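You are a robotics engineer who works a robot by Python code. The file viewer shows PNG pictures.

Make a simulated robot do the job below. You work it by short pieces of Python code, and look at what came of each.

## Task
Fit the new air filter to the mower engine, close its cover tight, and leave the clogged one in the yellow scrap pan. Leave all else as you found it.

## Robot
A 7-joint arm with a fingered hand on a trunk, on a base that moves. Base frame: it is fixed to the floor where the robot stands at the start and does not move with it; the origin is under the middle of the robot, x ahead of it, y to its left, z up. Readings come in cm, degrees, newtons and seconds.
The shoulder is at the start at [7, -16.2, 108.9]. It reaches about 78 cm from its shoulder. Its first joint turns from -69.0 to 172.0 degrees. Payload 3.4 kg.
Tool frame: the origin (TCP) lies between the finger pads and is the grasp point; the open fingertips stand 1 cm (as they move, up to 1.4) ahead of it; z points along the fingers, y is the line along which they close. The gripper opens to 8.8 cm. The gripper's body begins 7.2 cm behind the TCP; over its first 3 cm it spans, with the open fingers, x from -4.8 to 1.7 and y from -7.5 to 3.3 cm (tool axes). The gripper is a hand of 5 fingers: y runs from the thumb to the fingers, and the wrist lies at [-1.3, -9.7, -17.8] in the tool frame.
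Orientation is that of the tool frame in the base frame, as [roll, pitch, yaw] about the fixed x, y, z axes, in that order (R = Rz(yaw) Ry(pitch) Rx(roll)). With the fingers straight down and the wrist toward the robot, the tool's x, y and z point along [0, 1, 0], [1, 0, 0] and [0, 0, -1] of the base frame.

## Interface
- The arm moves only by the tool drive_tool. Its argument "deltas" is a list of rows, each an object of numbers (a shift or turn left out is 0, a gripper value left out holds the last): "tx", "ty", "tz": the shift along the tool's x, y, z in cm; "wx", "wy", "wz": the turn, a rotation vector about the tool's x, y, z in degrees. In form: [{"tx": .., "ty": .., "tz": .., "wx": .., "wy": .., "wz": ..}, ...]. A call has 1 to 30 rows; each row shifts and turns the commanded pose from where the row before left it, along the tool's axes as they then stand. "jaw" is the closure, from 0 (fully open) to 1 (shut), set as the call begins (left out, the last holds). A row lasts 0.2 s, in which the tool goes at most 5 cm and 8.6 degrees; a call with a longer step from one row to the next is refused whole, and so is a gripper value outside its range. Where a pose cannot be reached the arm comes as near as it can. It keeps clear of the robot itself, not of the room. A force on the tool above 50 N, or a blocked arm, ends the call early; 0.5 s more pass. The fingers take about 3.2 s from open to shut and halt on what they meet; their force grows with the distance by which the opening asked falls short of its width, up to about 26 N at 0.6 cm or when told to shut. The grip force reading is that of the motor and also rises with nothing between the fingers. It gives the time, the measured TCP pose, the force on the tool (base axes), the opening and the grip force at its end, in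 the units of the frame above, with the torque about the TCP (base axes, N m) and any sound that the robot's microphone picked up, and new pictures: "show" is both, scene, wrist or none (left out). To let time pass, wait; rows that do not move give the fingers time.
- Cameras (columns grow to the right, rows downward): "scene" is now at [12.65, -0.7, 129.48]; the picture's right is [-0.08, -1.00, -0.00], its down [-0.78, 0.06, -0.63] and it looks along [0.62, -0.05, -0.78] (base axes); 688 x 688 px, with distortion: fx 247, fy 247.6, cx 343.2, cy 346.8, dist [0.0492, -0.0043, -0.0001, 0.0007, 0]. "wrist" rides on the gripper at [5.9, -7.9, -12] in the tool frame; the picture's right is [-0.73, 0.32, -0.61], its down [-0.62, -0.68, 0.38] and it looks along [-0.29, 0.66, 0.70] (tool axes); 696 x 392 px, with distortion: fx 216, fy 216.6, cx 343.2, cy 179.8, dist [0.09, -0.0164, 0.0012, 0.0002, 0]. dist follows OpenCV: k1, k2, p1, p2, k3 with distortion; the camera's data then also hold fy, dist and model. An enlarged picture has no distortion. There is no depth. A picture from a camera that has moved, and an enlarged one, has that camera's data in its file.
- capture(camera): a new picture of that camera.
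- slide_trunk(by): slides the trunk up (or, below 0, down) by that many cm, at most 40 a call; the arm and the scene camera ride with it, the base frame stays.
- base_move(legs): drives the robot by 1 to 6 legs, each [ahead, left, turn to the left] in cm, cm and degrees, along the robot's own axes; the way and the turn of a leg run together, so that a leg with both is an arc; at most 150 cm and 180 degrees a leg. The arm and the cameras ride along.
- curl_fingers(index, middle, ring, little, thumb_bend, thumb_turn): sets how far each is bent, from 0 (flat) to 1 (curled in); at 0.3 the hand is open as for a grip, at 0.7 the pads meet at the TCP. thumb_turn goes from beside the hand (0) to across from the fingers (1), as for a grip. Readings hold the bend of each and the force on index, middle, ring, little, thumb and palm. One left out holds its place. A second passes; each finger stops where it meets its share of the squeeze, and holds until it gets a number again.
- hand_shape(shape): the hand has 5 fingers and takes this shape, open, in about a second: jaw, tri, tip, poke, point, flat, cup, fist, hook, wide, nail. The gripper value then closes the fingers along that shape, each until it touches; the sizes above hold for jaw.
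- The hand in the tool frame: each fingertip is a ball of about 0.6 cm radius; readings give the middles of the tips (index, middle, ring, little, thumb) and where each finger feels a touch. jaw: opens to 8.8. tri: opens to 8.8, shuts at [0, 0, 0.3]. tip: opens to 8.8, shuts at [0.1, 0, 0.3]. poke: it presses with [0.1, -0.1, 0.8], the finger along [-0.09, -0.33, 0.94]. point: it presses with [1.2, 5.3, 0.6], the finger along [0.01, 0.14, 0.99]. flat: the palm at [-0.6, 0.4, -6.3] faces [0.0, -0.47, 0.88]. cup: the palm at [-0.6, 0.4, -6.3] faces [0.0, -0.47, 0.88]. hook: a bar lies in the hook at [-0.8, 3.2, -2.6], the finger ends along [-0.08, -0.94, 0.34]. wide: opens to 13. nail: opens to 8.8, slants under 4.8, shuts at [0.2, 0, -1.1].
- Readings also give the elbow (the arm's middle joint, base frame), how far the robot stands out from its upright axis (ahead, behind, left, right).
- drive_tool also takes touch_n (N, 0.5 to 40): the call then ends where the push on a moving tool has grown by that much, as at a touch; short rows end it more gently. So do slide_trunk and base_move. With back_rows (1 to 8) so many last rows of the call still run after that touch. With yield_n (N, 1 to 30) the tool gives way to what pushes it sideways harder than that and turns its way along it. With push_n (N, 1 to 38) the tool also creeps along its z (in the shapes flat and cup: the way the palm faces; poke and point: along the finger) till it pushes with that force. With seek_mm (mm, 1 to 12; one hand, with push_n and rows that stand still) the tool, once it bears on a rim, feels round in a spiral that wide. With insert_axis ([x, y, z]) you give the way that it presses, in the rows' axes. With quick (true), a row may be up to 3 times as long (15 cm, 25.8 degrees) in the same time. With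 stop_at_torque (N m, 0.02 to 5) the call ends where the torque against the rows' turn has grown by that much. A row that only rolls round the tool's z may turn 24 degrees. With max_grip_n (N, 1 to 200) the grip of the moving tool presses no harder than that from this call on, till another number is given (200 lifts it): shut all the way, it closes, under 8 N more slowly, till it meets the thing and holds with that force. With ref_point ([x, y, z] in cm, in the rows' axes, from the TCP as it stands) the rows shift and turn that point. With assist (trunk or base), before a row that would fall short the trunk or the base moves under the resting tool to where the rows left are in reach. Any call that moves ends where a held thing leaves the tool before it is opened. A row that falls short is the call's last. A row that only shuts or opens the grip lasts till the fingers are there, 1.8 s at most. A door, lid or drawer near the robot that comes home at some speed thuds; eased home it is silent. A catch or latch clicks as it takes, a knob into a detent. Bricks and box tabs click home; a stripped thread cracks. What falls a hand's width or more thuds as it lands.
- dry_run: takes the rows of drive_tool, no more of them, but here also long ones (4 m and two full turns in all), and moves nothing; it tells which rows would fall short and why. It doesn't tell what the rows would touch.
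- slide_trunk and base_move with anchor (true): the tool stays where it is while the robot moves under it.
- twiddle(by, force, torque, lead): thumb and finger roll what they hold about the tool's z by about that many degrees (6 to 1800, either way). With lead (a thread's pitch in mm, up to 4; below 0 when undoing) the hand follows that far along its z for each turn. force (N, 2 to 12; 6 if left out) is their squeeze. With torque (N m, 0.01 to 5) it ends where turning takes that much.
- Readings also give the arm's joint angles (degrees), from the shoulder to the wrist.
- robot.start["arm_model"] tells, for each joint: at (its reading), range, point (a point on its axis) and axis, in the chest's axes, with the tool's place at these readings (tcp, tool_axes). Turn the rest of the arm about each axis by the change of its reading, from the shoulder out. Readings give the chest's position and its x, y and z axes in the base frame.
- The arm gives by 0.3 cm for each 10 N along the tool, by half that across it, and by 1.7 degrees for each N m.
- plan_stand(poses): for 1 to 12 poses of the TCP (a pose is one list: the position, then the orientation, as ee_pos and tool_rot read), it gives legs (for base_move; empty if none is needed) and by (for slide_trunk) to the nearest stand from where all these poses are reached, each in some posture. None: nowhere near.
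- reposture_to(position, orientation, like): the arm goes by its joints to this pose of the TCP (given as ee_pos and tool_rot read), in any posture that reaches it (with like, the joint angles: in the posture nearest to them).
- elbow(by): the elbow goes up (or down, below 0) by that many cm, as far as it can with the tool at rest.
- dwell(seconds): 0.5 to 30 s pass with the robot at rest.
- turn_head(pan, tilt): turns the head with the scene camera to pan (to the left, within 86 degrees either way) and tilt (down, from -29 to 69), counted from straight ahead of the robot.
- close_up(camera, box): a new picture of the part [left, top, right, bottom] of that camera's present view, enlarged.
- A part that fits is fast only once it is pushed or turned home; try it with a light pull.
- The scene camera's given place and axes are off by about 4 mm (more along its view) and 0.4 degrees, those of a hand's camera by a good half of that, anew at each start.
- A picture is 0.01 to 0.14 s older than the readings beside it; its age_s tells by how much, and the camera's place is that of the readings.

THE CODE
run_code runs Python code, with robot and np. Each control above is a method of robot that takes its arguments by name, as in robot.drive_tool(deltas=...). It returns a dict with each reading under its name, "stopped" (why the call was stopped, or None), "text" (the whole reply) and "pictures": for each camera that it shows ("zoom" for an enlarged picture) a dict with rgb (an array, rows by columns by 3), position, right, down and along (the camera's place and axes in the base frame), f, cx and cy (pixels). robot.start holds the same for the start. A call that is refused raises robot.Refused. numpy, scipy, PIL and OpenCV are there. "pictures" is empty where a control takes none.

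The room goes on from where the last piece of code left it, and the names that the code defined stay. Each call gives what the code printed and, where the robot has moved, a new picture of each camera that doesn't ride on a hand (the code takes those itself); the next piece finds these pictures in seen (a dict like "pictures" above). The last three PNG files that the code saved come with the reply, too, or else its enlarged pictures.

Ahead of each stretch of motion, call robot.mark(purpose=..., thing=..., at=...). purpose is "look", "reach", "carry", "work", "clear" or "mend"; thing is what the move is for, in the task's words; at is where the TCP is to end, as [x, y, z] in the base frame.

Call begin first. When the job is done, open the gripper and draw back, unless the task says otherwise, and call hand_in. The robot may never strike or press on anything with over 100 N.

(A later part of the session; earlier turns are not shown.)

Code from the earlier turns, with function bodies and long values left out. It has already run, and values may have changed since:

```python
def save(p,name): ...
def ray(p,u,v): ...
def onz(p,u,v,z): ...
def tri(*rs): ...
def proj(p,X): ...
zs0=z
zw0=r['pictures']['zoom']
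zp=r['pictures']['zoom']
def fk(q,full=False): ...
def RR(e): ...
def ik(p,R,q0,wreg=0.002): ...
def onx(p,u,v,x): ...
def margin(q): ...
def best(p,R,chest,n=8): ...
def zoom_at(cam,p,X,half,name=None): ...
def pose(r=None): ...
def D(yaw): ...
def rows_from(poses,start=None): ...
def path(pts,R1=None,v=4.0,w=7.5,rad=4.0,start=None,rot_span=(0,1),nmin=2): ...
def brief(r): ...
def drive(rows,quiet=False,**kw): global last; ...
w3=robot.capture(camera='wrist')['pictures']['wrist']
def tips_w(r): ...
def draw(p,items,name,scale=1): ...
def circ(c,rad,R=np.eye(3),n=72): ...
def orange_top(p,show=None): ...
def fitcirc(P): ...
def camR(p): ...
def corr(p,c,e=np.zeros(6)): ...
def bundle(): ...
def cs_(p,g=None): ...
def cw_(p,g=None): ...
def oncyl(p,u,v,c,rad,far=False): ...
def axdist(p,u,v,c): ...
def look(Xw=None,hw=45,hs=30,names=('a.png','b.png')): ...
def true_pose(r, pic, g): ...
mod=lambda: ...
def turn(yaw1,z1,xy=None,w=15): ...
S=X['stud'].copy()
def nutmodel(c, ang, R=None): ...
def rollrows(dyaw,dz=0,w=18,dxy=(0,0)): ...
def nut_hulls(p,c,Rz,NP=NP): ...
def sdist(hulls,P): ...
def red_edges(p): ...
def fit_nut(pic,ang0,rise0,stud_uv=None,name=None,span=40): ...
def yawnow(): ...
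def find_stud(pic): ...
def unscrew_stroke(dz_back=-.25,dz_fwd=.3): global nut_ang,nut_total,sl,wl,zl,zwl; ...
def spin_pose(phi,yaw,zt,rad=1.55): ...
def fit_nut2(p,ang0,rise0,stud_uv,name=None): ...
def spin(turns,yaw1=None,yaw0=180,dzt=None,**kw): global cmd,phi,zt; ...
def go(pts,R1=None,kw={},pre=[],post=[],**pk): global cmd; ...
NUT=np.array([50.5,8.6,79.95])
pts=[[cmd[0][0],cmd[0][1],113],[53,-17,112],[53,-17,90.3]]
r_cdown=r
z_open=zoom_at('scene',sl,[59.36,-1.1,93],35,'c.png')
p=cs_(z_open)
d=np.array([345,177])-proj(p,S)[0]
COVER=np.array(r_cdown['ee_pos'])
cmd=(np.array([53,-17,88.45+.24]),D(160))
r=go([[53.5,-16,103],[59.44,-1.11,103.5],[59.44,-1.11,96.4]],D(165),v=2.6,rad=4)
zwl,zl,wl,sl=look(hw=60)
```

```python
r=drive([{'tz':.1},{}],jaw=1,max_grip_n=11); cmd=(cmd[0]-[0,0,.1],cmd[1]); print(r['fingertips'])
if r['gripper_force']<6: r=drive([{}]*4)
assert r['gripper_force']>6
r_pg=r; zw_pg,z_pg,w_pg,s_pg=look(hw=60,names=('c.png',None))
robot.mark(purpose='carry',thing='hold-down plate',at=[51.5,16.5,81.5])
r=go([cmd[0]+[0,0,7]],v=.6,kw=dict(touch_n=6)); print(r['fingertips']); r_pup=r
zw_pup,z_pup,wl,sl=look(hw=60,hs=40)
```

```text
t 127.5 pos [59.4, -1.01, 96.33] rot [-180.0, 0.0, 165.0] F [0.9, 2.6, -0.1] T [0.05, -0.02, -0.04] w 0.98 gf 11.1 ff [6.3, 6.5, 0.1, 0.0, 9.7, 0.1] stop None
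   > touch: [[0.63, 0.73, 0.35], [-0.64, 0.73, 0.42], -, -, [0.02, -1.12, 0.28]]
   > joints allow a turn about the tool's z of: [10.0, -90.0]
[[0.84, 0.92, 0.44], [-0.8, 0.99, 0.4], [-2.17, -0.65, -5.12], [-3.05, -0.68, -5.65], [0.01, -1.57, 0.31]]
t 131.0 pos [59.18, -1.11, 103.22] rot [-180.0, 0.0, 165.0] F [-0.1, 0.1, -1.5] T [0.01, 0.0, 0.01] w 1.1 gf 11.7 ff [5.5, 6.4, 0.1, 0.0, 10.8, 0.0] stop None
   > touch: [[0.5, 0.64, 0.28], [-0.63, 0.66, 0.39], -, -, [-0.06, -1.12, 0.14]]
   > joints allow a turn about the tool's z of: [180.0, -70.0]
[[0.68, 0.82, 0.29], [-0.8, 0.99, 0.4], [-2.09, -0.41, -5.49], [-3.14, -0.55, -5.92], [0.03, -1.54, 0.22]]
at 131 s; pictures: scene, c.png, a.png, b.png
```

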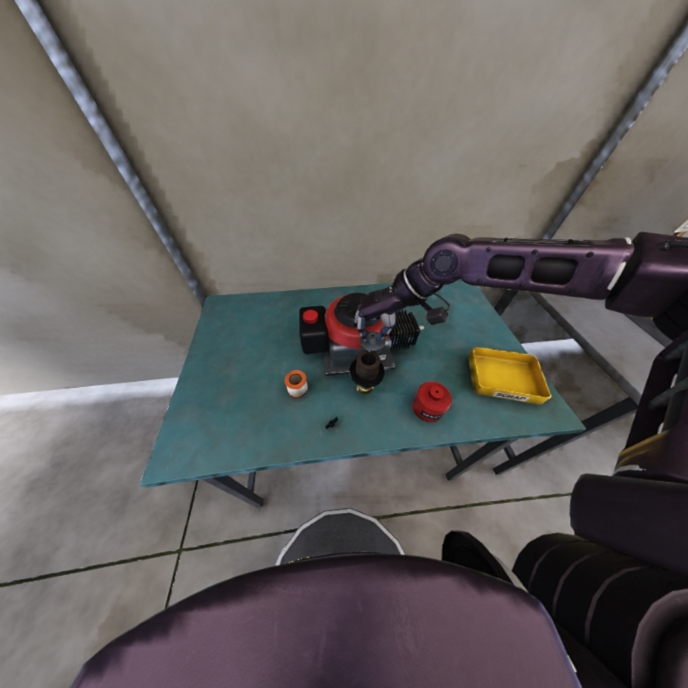

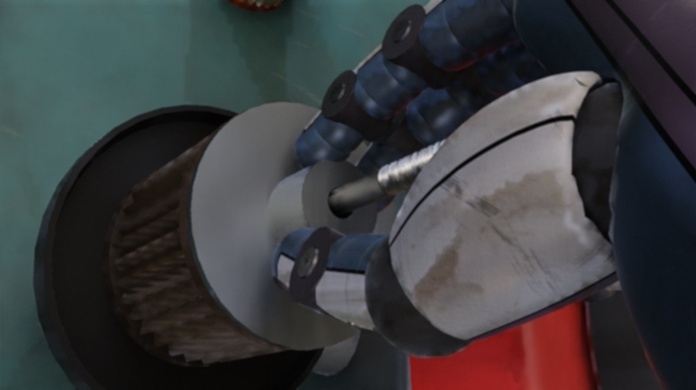

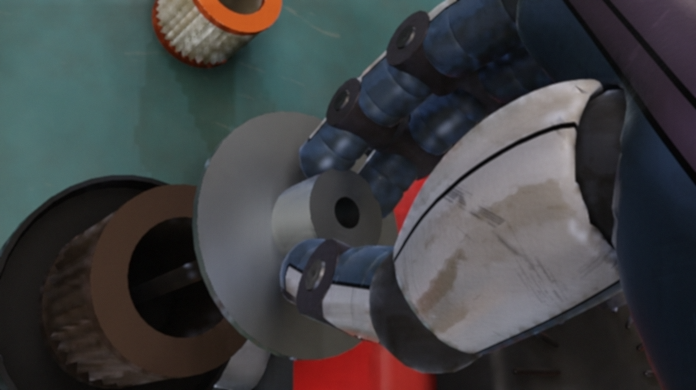

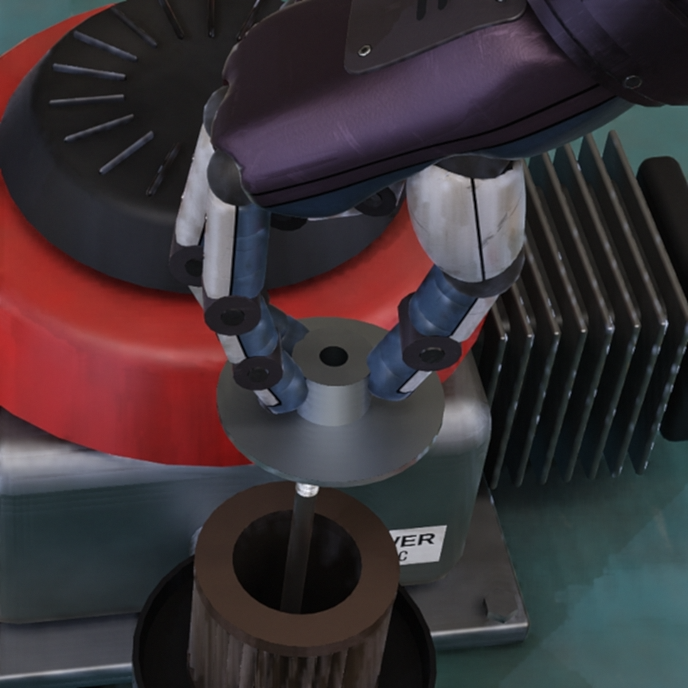

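```python
pts=[[57.5,3,104],[51.5,16.5,99],[51.5,16.5,83]]
print(robot.dry_run(deltas=path(pts,D(145),start=cmd,v=3,rad=6)+[{'tz':2}])['text'])
r=go(pts,D(145),v=3,rad=6,rot_span=(0,.7))
assert r['stopped'] is None
r=drive([{'tz':.3}]*2+[{'tz':.15}]*12,touch_n=2.5); r_pdown=r
print(r['fingertips'])
zw_pd,z_pd,wl,sl=look(hw=60,hs=30)
z_open2=zoom_at('scene',sl,[59.36,-1.1,93],35,'c.png')
```

```text
every row is in reach
fingertips at the last pose, as now bent (base frame): [[51.4, 17.7, 80.7], [52.7, 16.9, 80.6], [53.0, 15.0, 86.5], [53.7, 14.3, 86.9], [50.7, 15.2, 80.8]]
t 134.2 pos [51.5, 16.43, 82.98] rot [-179.9, -0.2, 145.0] F [-0.2, -0.6, -0.3] T [-0.02, 0.01, 0.01] w 1.0 gf 10.8 ff [6.0, 5.7, 0.0, 0.0, 10.7, 0.1] stop None
   > touch: [[0.55, 0.64, 0.29], [-0.59, 0.59, 0.35], -, -, [0.01, -1.15, 0.34]]
   > joints allow a turn about the tool's z of: [40.0, -40.0]
t 136.4 pos [51.5, 16.54, 81.97] rot [180.0, -0.1, 145.0] F [1.0, -0.6, 2.0] T [-0.01, -0.01, 0.03] w 0.95 gf 11.2 ff [5.7, 6.8, 0.1, 0.0, 10.7, 0.0] stop stopped in row 8: the force on the tool changed by as much as was asked; the commanded pose now lies on the row's line, as far along as the tool got
   > touch: [[0.48, 0.57, 0.29], [-0.52, 0.63, 0.36], -, -, [-0.04, -1.19, 0.32]]
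   > joints allow a turn about the tool's z of: [40.0, -40.0]
   > stopped in row 8: the force on the tool changed by as much as was asked; the commanded pose now lies on the row's line, as far along as the tool got
[[0.68, 0.82, 0.29], [-0.7, 0.92, 0.43], [-2.09, -0.41, -5.49], [-3.14, -0.55, -5.92], [0.03, -1.53, 0.27]]
at 136 s; pictures: scene, a.png, b.png, c.png
```

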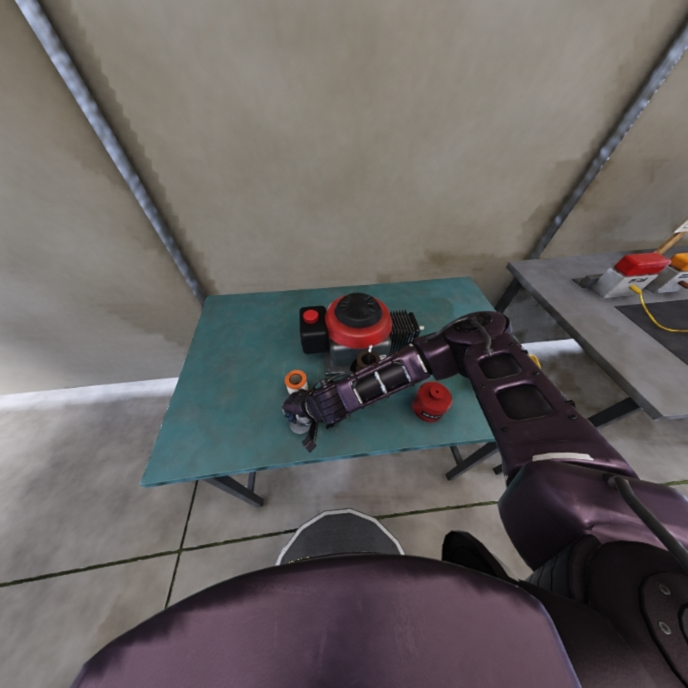

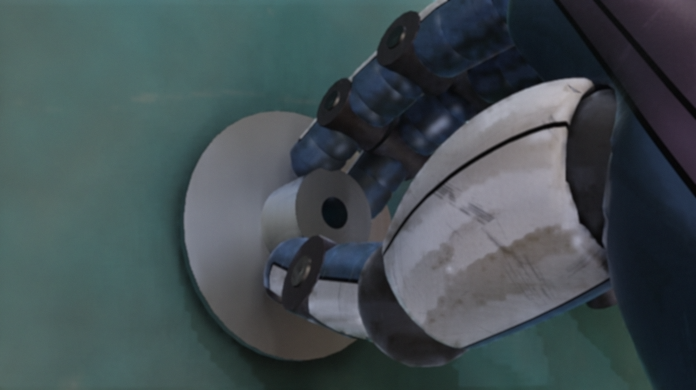

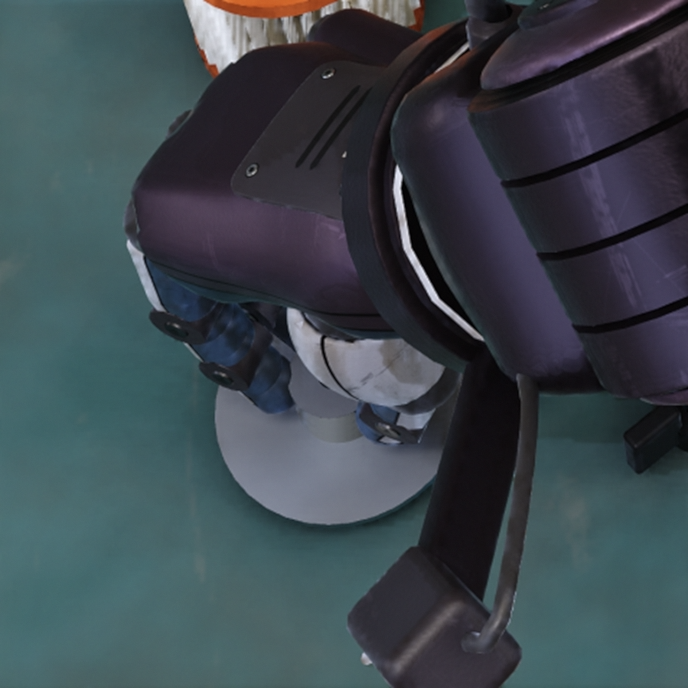

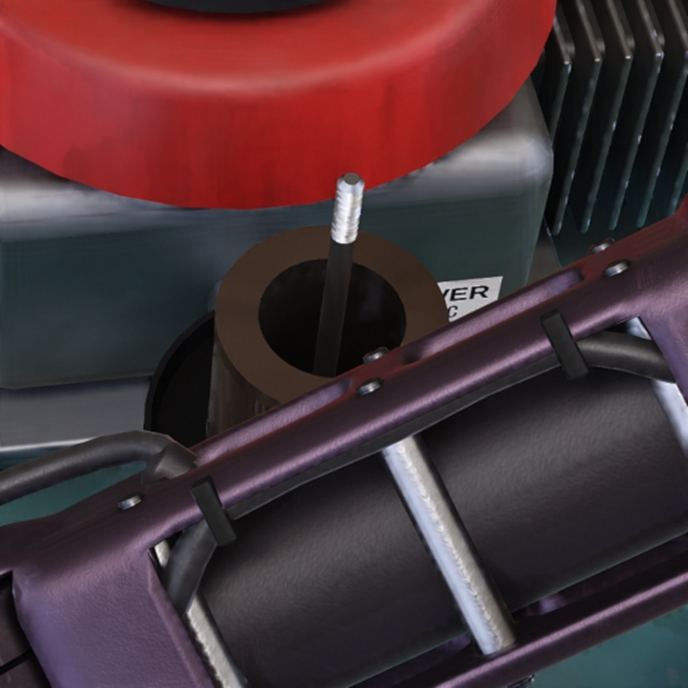

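```python
PLATE=np.array(r_pdown['ee_pos'])
def arm_clear(q,chest,X=None):
    X=S if X is None else X
    p,R,pts=fk(np.array(q),True); pts=np.vstack([pts[3:],p+R@[-1.3,-2,-8]])+chest; out=[]
    for a,b in zip(pts[:-1],pts[1:]):
        t=np.clip((X-a)@(b-a)/((b-a)@(b-a)),0,1); out.append(np.linalg.norm(a+t*(b-a)-X))
    return np.round(out,1)
print('now',r['joint angles'],arm_clear(r['joint angles'],np.array(r['chest position'])))
ch=np.array(r['chest position'])
for y in (110,125,140,155):
    q,e=ik(np.array([61.43,17.48,84.6])-ch,D(y),np.array(r['joint angles'])); print(y,q.round(0),round(e,2),arm_clear(q,ch))
robot.mark(purpose='clear',thing='hold-down plate',at=[51.5,16.5,85])
cmd=(np.array([51.5,16.5,81.95+.24]),D(145))
r=go([[51.5,16.5,85.5]],v=1.5,pre=[{'tz':-.12}]*2,kw=dict(jaw=.12))
assert r['grip_width']>3
r_pleft=r; zw_pl,z_pl,_,_=look(PLATE,hw=50,hs=30,names=('c.png',None))
robot.mark(purpose='reach',thing='clogged air filter',at=[59.36,-1.11,94.3])
r=go([[52,15,103],[59.42,-1.11,104],[59.42,-1.11,96.5]],D(165),v=3,rad=5)
zwl,zl,wl,sl=look(hw=60)
print(r['fingertips'],r['joint angles'],r['trunk travel left (down, up)'])
```

```text
now [74.6, 19.7, -118.0, 110.5, 24.9, -44.5, 67.8] [13.8 11.5 15.4 16.5]
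110 [  74.   12. -108.   96.   32.  -62.   85.] 0.0 [11.2  9.8 15.5 15.7]
125 [  77.   15. -111.   95.   36.  -49.   71.] 0.0 [12.1  9.1 13.3 14.2]
140 [  82.   15. -117.   92.   45.  -34.   56.] 0.0 [13.3  8.4 11.1 13.1]
155 [  96.    4. -142.   87.   41.   -6.   69.] 0.0 [16.8  9.   9.7 12.4]
t 138.0 pos [51.36, 16.65, 85.29] rot [180.0, -0.1, 145.0] F [0.0, -0.6, 0.5] T [0.0, 0.02, 0.02] w 7.69 gf 0.0 ff [0.0, 0.0, 0.1, 0.1, 0.0, 0.0] stop None
   > joints allow a turn about the tool's z of: [120.0, -40.0]
t 141.6 pos [59.2, -1.02, 96.39] rot [179.6, 0.2, 164.8] F [-0.7, -0.1, 0.2] T [0.0, 0.02, 0.02] w 7.69 gf 0.0 ff [0.0, 0.1, 0.0, 0.0, 0.0, 0.0] stop None
   > joints allow a turn about the tool's z of: [10.0, -90.0]
[[0.71, 4.4, 0.4], [-0.68, 4.44, 0.31], [-2.12, -0.55, -4.6], [-3.04, -0.75, -5.19], [-0.08, -4.58, 0.25]] [100.7, 50.0, -118.2, 107.9, 110.4, -34.7, -31.8] [-69.5, 24.5]
at 142 s; pictures: scene, c.png, a.png, b.png
```

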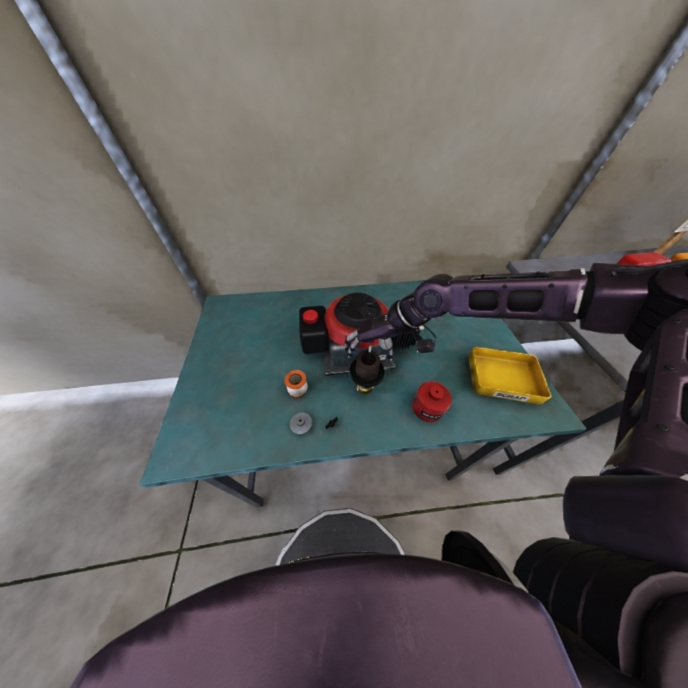

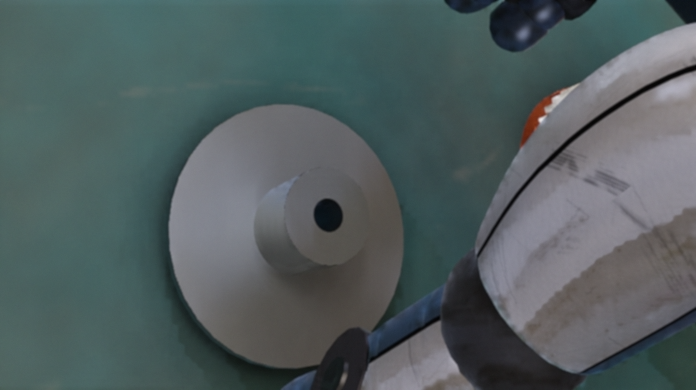

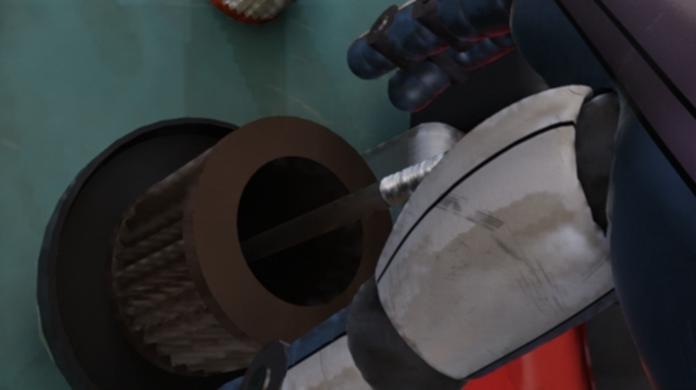

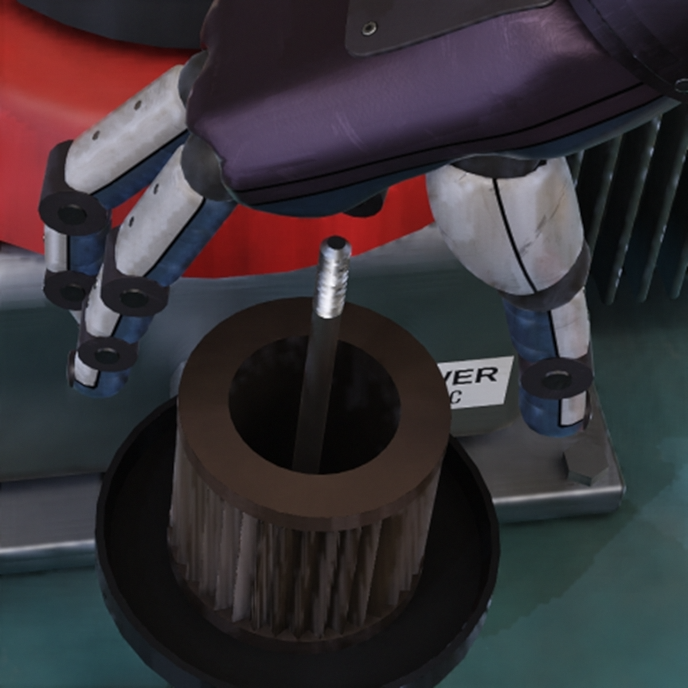

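```python
z_pan=zoom_at('scene',sl,[59,-39.5,82],55,'c.png')
r=go([[59.48,-1.22,94.3]],v=.5,kw=dict(touch_n=4))
assert r['stopped'] is None
r=drive([{},{}],jaw=1,max_grip_n=13); print(r['fingertips'])
if r['gripper_force']<7: r=drive([{}]*4)
assert r['gripper_force']>7
r_og=r; zw_og,z_og,_,_=look(hw=75,names=(None,None))
robot.mark(purpose='carry',thing='clogged air filter',at=[59,-39.5,85])
r=go([cmd[0]+[0,0,3]],v=.5,kw=dict(touch_n=12)); print(r['fingertips'])
zwl,zl,wl,sl=look(hw=75,hs=40)
```

```text
t 143.3 pos [59.46, -1.3, 94.11] rot [179.6, 0.3, 164.8] F [0.2, 0.6, 0.8] T [0.03, -0.01, 0.01] w 7.69 gf 0.0 ff [0.1, 0.1, 0.0, 0.0, 0.0, 0.0] stop None
   > joints allow a turn about the tool's z of: [10.0, -100.0]
t 145.7 pos [59.47, -1.3, 94.12] rot [179.6, 0.3, 164.8] F [0.7, 0.0, -0.9] T [0.01, -0.04, -0.02] w 4.82 gf 12.5 ff [5.7, 6.3, 0.0, 0.0, 12.2, 0.0] stop None
   > mean force: [-0.07, -0.11, 0.1]
   > touch: [[0.64, 2.81, 0.33], [-0.61, 2.71, 0.37], -, -, [0.03, -2.64, 0.31]]
   > joints allow a turn about the tool's z of: [10.0, -100.0]
[[0.71, 3.09, 0.26], [-0.77, 3.11, 0.29], [-2.09, -0.56, -5.14], [-3.03, -0.64, -5.79], [0.03, -3.04, 0.34]]
t 147.8 pos [59.44, -1.25, 97.16] rot [179.6, 0.3, 164.8] F [0.3, 0.4, -0.6] T [0.0, -0.02, -0.03] w 4.81 gf 13.1 ff [5.7, 6.4, 0.1, 0.1, 12.2, 0.0] stop None
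   > touch: [[0.72, 2.79, 0.2], [-0.65, 2.62, 0.24], -, -, [0.08, -2.64, 0.31]]
   > joints allow a turn about the tool's z of: [10.0, -90.0]
[[0.71, 3.09, 0.26], [-0.77, 3.11, 0.29], [-2.17, -0.47, -5.43], [-3.13, -0.4, -5.92], [0.03, -3.04, 0.34]]
at 148 s; pictures: scene, c.png, a.png, b.png
```

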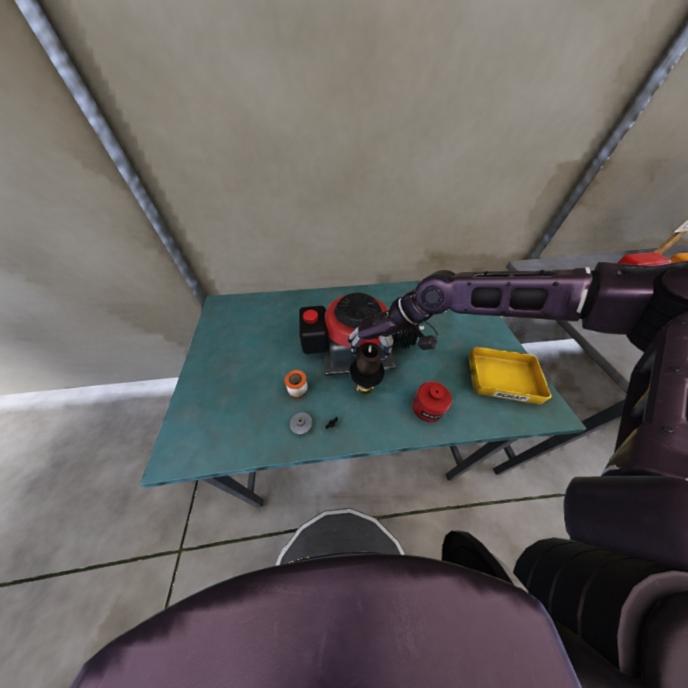

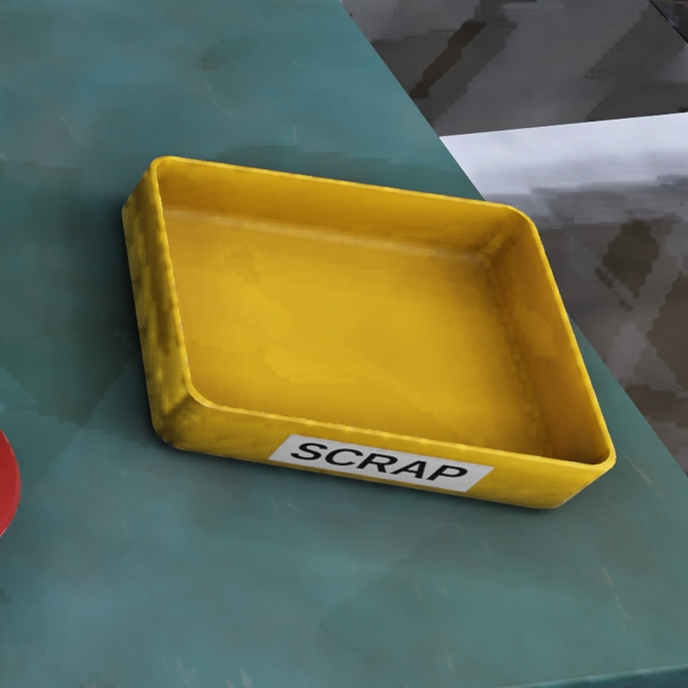

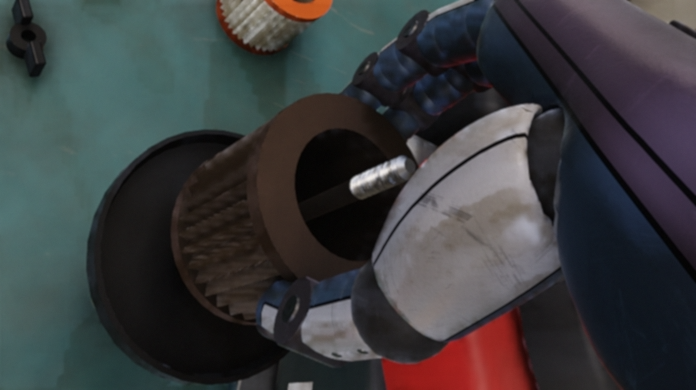

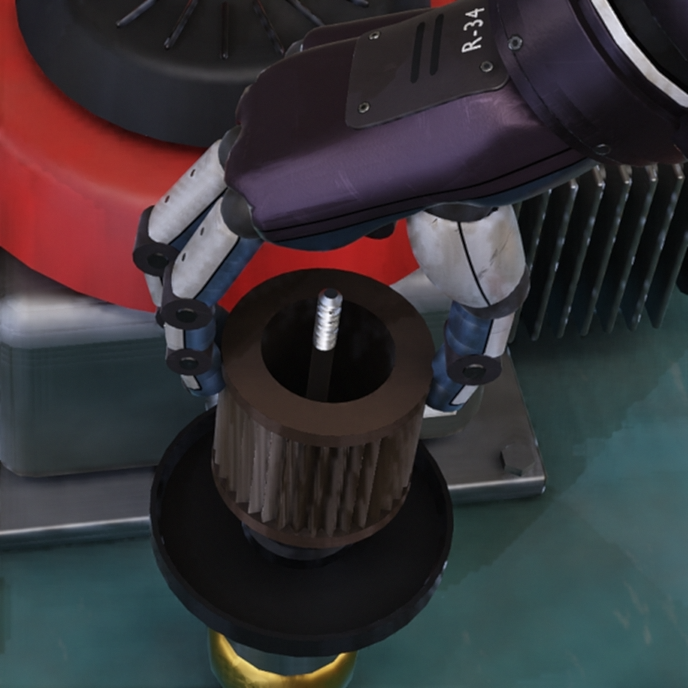

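```python
p=cs_(z_pan);q=cs_(zp,'s0')
cor=[tri(ray(p,*a),ray(q,*b)) for a,b in (((197,397),(126,320)),((612,466),(468,364)),((524,210),(412,196)),((156,159),(111,160)))]
for c in cor: print(c)
PAN=np.mean([c[0] for c in cor],0); print(PAN)
for yaw in (75,90,105,120,135):
    pts=[[59.45,-1.2,110],[PAN[0],PAN[1],102],[PAN[0],PAN[1],86]]
    rows=path(pts,D(yaw),start=cmd,v=3.4,rad=4,rot_span=(.15,.85))
    print(yaw,len(rows),robot.dry_run(deltas=rows+[{'tz':1.8}])['text'].split('\n')[0])
```

```text
(array([ 56.02, -31.14,  83.96]), [0.05, 0.05])
(array([ 51.32, -46.48,  84.29]), [0.04, 0.04])
(array([ 64.34, -50.52,  83.82]), [0.08, 0.08])
(array([ 68.55, -34.65,  84.05]), [0.08, 0.08])
[ 60.06 -40.7   84.03]
75 22 every row is in reach
90 22 every row is in reach
105 22 every row is in reach
120 22 every row is in reach
135 22 every row is in reach
at 148 s; pictures: scene
```

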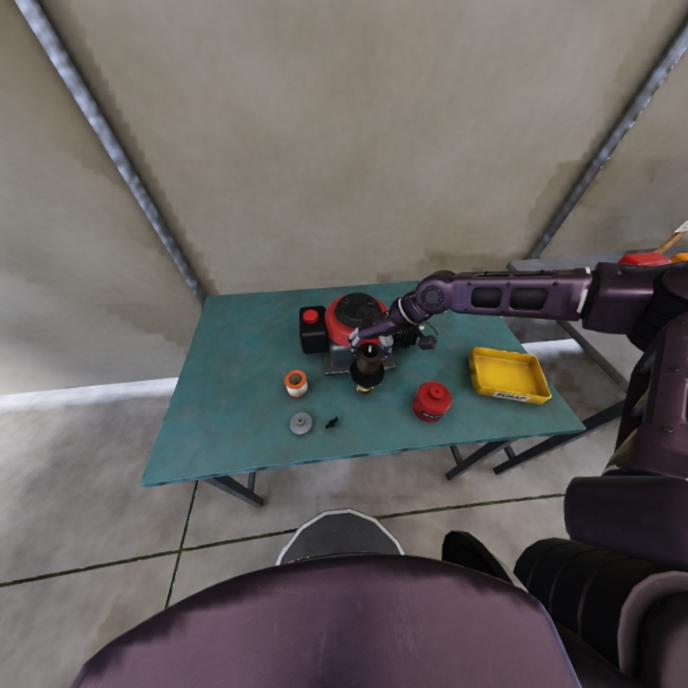

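```python
pts=[[59.45,-1.2,110.5],[59.9,-40.2,101],[59.9,-40.2,86.2]]
r=go(pts,D(115),v=3.2,rad=4.5,rot_span=(.15,.85))
assert r['stopped'] is None
r=drive([{'tz':.3}]*2+[{'tz':.2}]*10,touch_n=2.5); r_odown=r
print(r['fingertips'],r['joint angles'],r['trunk travel left (down, up)'])
zwl,zl,wl,sl=look(hw=110,hs=55)
z_base=zoom_at('scene',sl,[59.36,-1.1,93],35,'c.png')
z_nf=zoom_at('scene',sl,[61.4,17.5,83],30)
```

```text
t 152.9 pos [59.77, -40.19, 86.04] rot [179.6, -0.2, 115.0] F [0.1, -0.3, -1.0] T [0.01, -0.01, 0.05] w 4.81 gf 13.0 ff [5.6, 6.2, 0.1, 0.1, 12.3, 0.0] stop None
   > touch: [[0.75, 2.81, 0.36], [-0.64, 2.66, 0.26], -, -, [0.02, -2.58, 0.35]]
   > joints allow a turn about the tool's z of: [10.0, -30.0]
t 154.8 pos [59.66, -40.16, 84.99] rot [179.7, -0.2, 114.9] F [0.6, -0.4, 0.3] T [0.07, -0.04, 0.0] w 4.9 gf 13.0 ff [6.3, 7.5, 0.2, 0.0, 12.8, 0.0] stop stopped in row 7: the force on the tool changed by as much as was asked; the commanded pose now lies on the row's line, as far along as the tool got
   > touch: [[0.64, 2.86, 0.41], [-0.66, 2.66, 0.35], -, -, [-0.05, -2.7, 0.36]]
   > joints allow a turn about the tool's z of: [10.0, -30.0]
   > stopped in row 7: the force on the tool changed by as much as was asked; the commanded pose now lies on the row's line, as far along as the tool got
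[[0.58, 3.1, 0.42], [-0.8, 3.02, 0.36], [-2.07, -0.36, -5.5], [-3.04, -0.39, -5.99], [-0.06, -3.06, 0.39]] [67.3, 73.5, -101.1, 59.5, 144.6, -36.9, -71.5] [-69.5, 24.5]
at 155 s; pictures: scene, a.png, b.png, c.png
```

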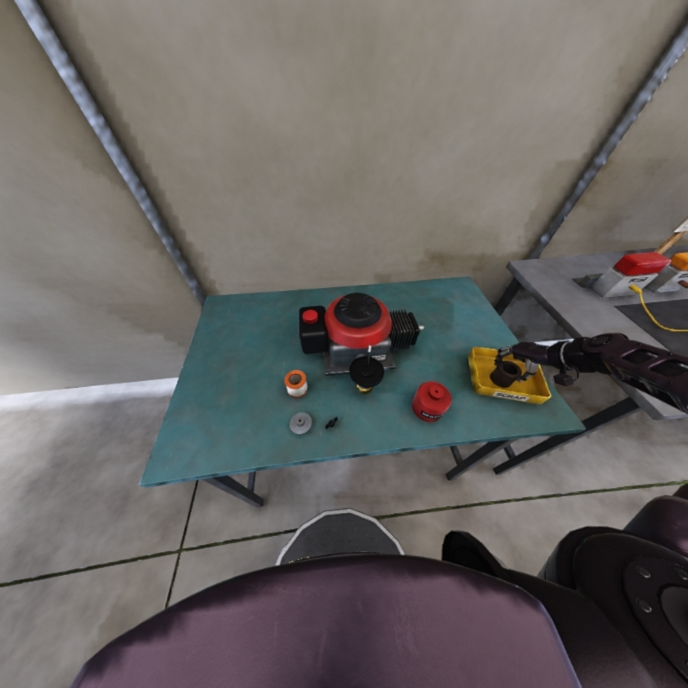

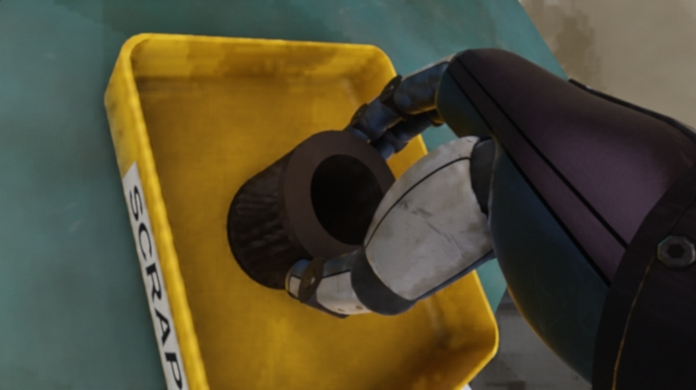

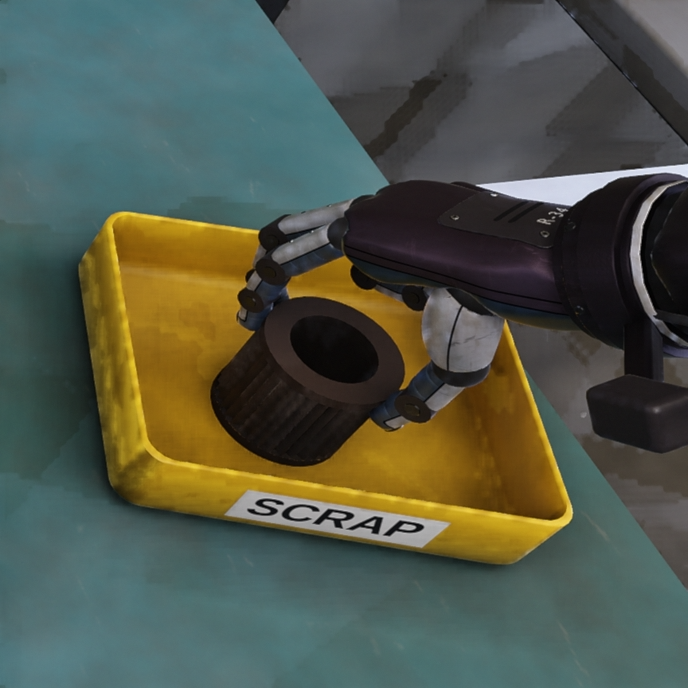

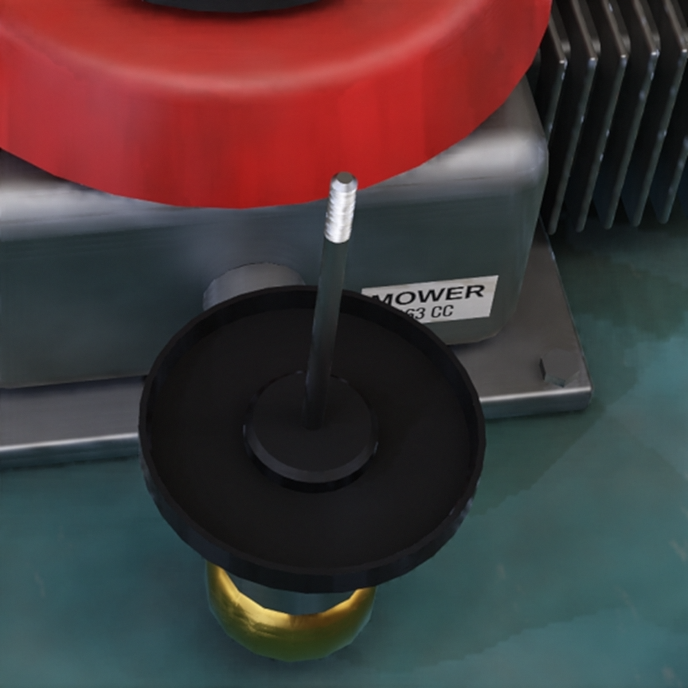

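```python
cs=orange_top(z_nf); p=cs_(z_nf)
print([fitcirc(np.array([onz(p,u,v,85.05) for u,v in c[::3]])) for c in cs])
robot.mark(purpose='clear',thing='clogged air filter',at=[59.9,-40.2,89])
cmd=(np.array([59.9,-40.2,85.05+.24]),D(115))
r=go([[59.9,-40.2,88.5]],v=1.5,pre=[{'tz':-.12}]*2,kw=dict(jaw=.1))
assert r['grip_width']>7
robot.mark(purpose='reach',thing='new air filter',at=[61.43,17.48,84.5])
pts=[[59.9,-38,102],[59,-1,107],[61.43,17.48,104],[61.43,17.48,88.5]]
rows=path(pts,D(115),start=cmd,v=4.2,rad=8); print(len(rows),robot.dry_run(deltas=rows+[{'tz':4}])['text'].split('\n')[0])
r=go(pts,D(115),v=4.2,rad=8)
ch=np.array(r['chest position']); print(r['joint angles'],r['elbow'],arm_clear(r['joint angles'],ch))
q,e=ik(np.array([61.43,17.48,84.5])-ch,D(115),np.array(r['joint angles'])); print(q.round(0),arm_clear(q,ch))
zwl,zl,wl,sl=look([61.43,17.48,85],hw=60,hs=60)
```

```text
[(array([61.32, 17.48]), np.float64(2.834255260406256), np.float64(0.06380716378591383)), (array([61.42, 17.48]), np.float64(1.7770149678576694), np.float64(0.00929341026254993))]
t 156.6 pos [59.58, -40.19, 88.39] rot [179.7, -0.2, 114.9] F [-0.4, 0.3, -0.5] T [-0.02, 0.0, -0.01] w 8.04 gf 0.0 ff [0.0, 0.0, 0.0, 0.0, 0.0, 0.0] stop None
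   > joints allow a turn about the tool's z of: [10.0, -30.0]
22 every row is in reach
t 161.5 pos [61.58, 17.44, 88.4] rot [179.8, -0.1, 114.9] F [0.4, -0.2, 0.1] T [0.02, 0.05, 0.03] w 8.06 gf 0.0 ff [0.0, 0.1, 0.1, 0.1, 0.1, 0.1] stop None
   > joints allow a turn about the tool's z of: [90.0, -40.0]
[79.9, 14.4, -107.4, 100.1, 37.6, -60.7, 80.3] [49.99, -12.56, 114.81] [13.7 11.8 15.3 15.3]
[  75.   14. -109.   96.   33.  -58.   81.] [11.4  9.5 14.8 15.2]
at 162 s; pictures: scene, a.png, b.png
```

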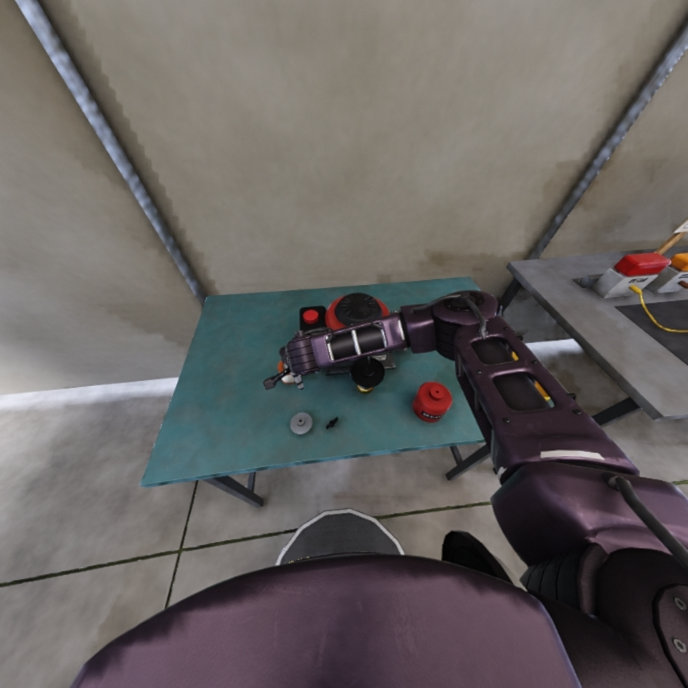

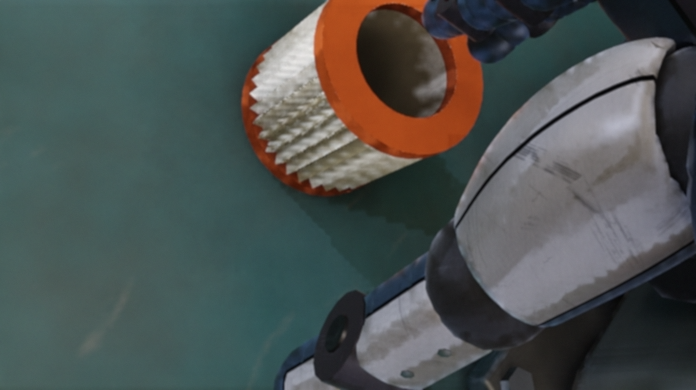

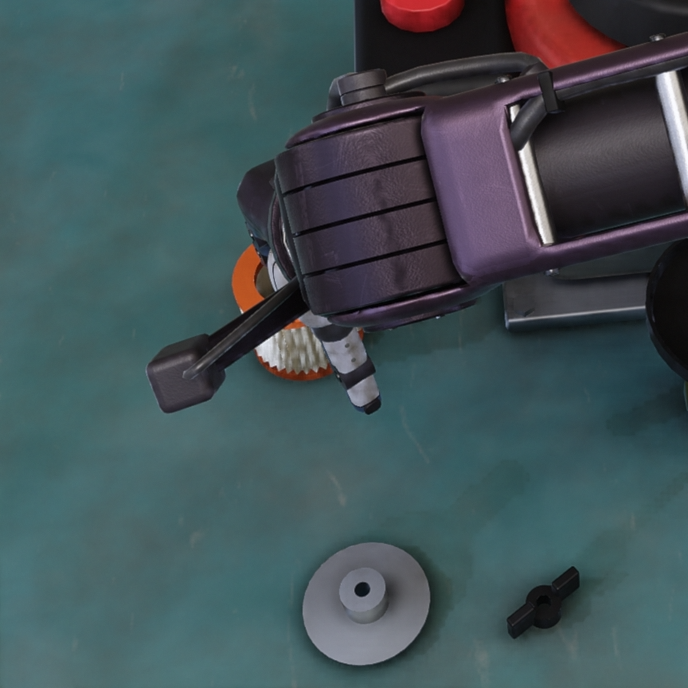

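```python
print(onz(cw_(zwl),406,62,85.05),proj(cw_(zwl),[61.43,17.48,85.05]),proj(cs_(zl),[61.43,17.48,85.05]))
print('plate knob',onz(cs_(zl),362,590,81.95),'nut',onz(cs_(zl),544,603,80.85),'plate corner',onz(cs_(zl),506,322,80.88))
print({k:v for k,v in zwl.items() if k!='rgb'})
print(r['text'])
draw(cw_(wl),[('line',circ([61.43,17.48,85.05],2.8)),('line',circ([61.43,17.48,80],2.8))]+[('ball',t,.5) for t in tips_w(r)],'a.png',2)
draw(cs_(zl),[('line',circ([61.43,17.48,85.05],2.8)),('line',circ([61.43,17.48,80],2.8))]+[('ball',t,.5) for t in tips_w(r)],'b.png',1)
zwl2,zl2,wl2,sl2=look([62.5,18.5,84],hw=70,hs=60,names=('c.png',None))
```

```text
[65.47 19.54 85.05] [[344.61 199.14]] [[333.64 351.03]]
plate knob [51.12 16.37 81.95] nut [50.3   8.53 80.85] plate corner [65.03  9.58 80.88]
{'position': array([ 51.77,  19.57, 100.35]), 'right': array([ 0.6 , -0.52,  0.61]), 'down': array([-0.35, -0.85, -0.39]), 'along': array([ 0.72,  0.02, -0.69]), 'f': 720.0, 'cx': 444.6, 'cy': 22.5, 'age_s': 0.098}
time: 161.5
ee_pos: [61.58, 17.44, 88.4]
tool_rot: [179.8, -0.1, 114.9]
wrist_force: [0.4, -0.2, 0.1]
ft_torque: [0.02, 0.05, 0.03]
grip_width: 8.06
gripper_force: 0.0
shape: tri
bend: [0.34, 0.34, 0.95, 0.96, 0.33, 0.98]
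finger forces: [0.0, 0.1, 0.1, 0.1, 0.1, 0.1]
fingertips: [[0.7, 4.26, 0.44], [-0.66, 4.62, 0.34], [-2.09, -0.56, -4.68], [-3.15, -0.64, -5.14], [0.0, -4.54, 0.18]]
joint angles: [79.9, 14.4, -107.4, 100.1, 37.6, -60.7, 80.3]
elbow: [49.99, -12.56, 114.81]
joints allow a turn about the tool's z of: [90.0, -40.0]
trunk travel left (down, up): [-69.5, 24.5]
robot x, y, heading: [13.24, 8.95, -0.3]
stands out: [54.7, 26.1, 26.1, 27.3]
chest position: [13.24, 8.84, 120.78]
chest axes: [[1.0, -0.0014, -0.001], [0.0014, 1.0, 0.0009], [0.001, -0.0009, 1.0]]
head pan, tilt: [-4.7, 51.3]
at 162 s; pictures: a.png, b.png, c.png
```

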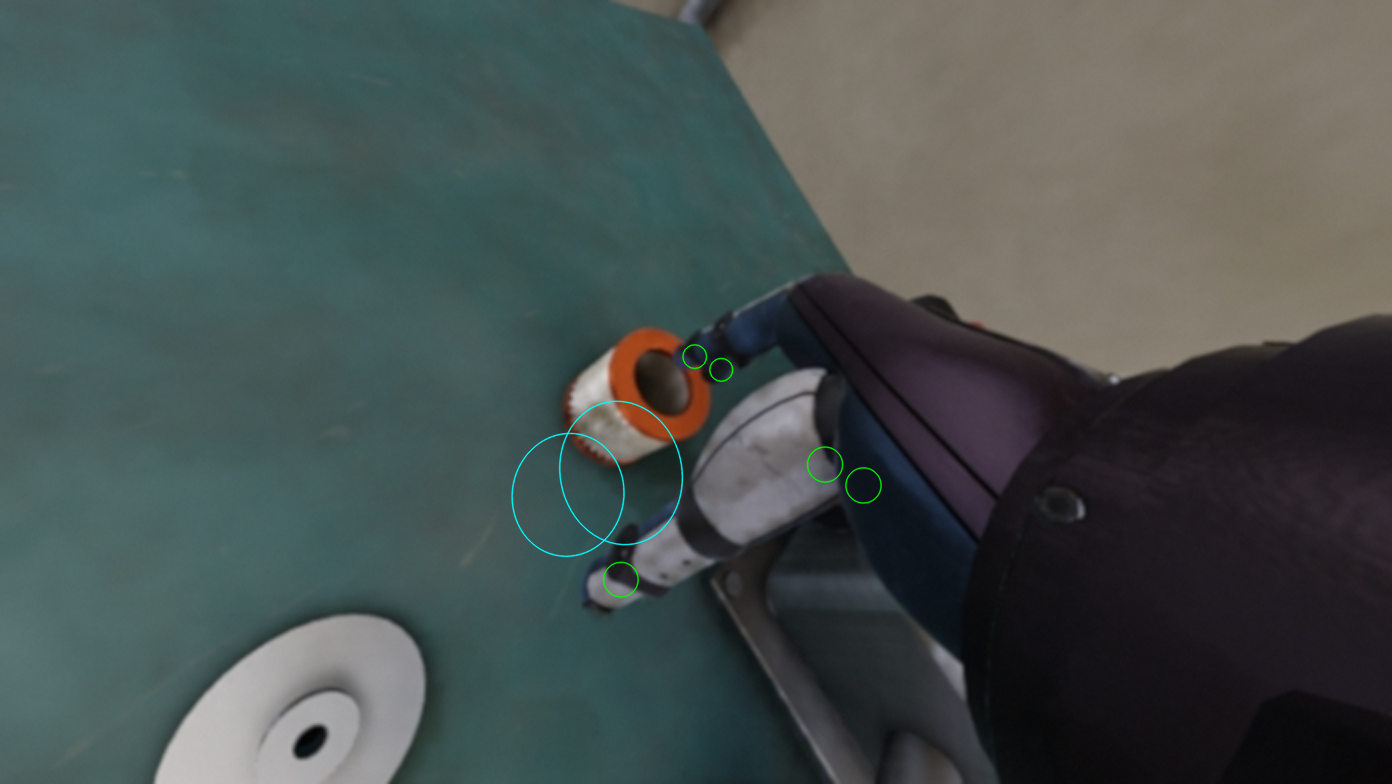

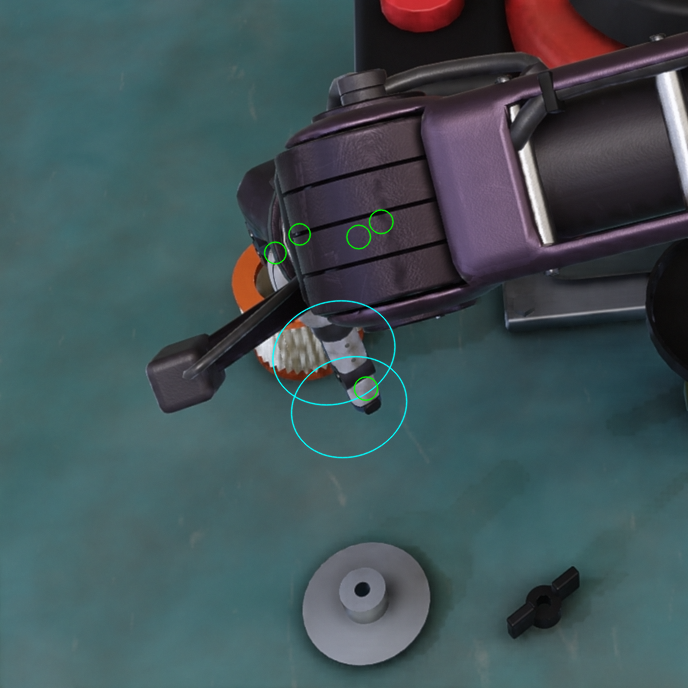

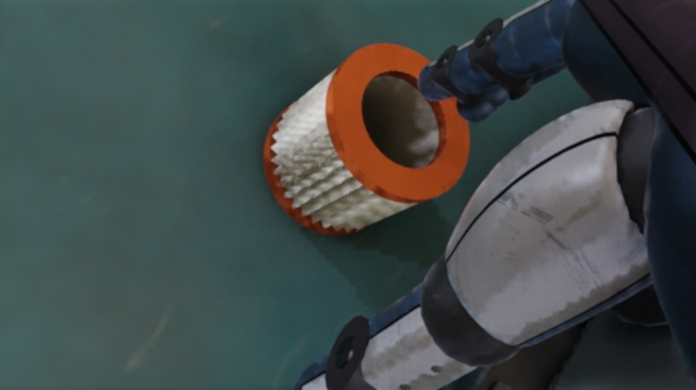

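```python
p=cw_(zwl2)
cs=orange_top(zwl2)
hole=np.array([onz(p,u,v,85.05) for u,v in ((362,105),(372,81),(391,71),(367,130),(385,156),(416,169),(440,153),(446,132))]); print('hole',fitcirc(hole))
bot=np.array([onz(p,u,v,79.95) for u,v in ((263,153),(271,122),(288,105),(271,190),(297,222),(335,236))]); print('bottom',fitcirc(bot))
NF=np.r_[fitcirc(hole)[0],85.05]
draw(p,[('line',circ(NF,2.8)),('line',circ(NF,1.78)),('line',circ([*NF[:2],79.95],2.8))],'a.png',1.5)
def box(x0,x1,y0,y1,z0,z1):
    it=[('line',np.array([[x0,y0,z],[x1,y0,z],[x1,y1,z],[x0,y1,z],[x0,y0,z]])) for z in (z0,z1)]
    return it+[('line',np.array([[x,y,z0],[x,y,z1]])) for x in (x0,x1) for y in (y0,y1)]
print(tri(ray(cs_(zs0,'s0'),117,283),ray(cw_(zw0,'w0'),310,82)), tri(ray(cs_(zs0,'s0'),141,370),ray(cw_(zw0,'w0'),277,126)))
B=box(70.5,80,8.5,15.7,85.5,93.5)
draw(cs_(zs0,'s0'),B,'b.png'); draw(cw_(w3,'w3'),B,'c.png',2)
```

```text
hole (array([65.59, 19.56]), np.float64(1.714596545097808), np.float64(0.021399301059117765))
bottom (array([65.64, 19.58]), np.float64(2.862268502021374), np.float64(0.011784849516669412))
(array([70.58, 15.76, 91.72]), [0.2, 0.2]) (array([69.45, 15.38, 85.49]), [0.09, 0.09])
at 162 s; pictures: a.png, b.png, c.png
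```

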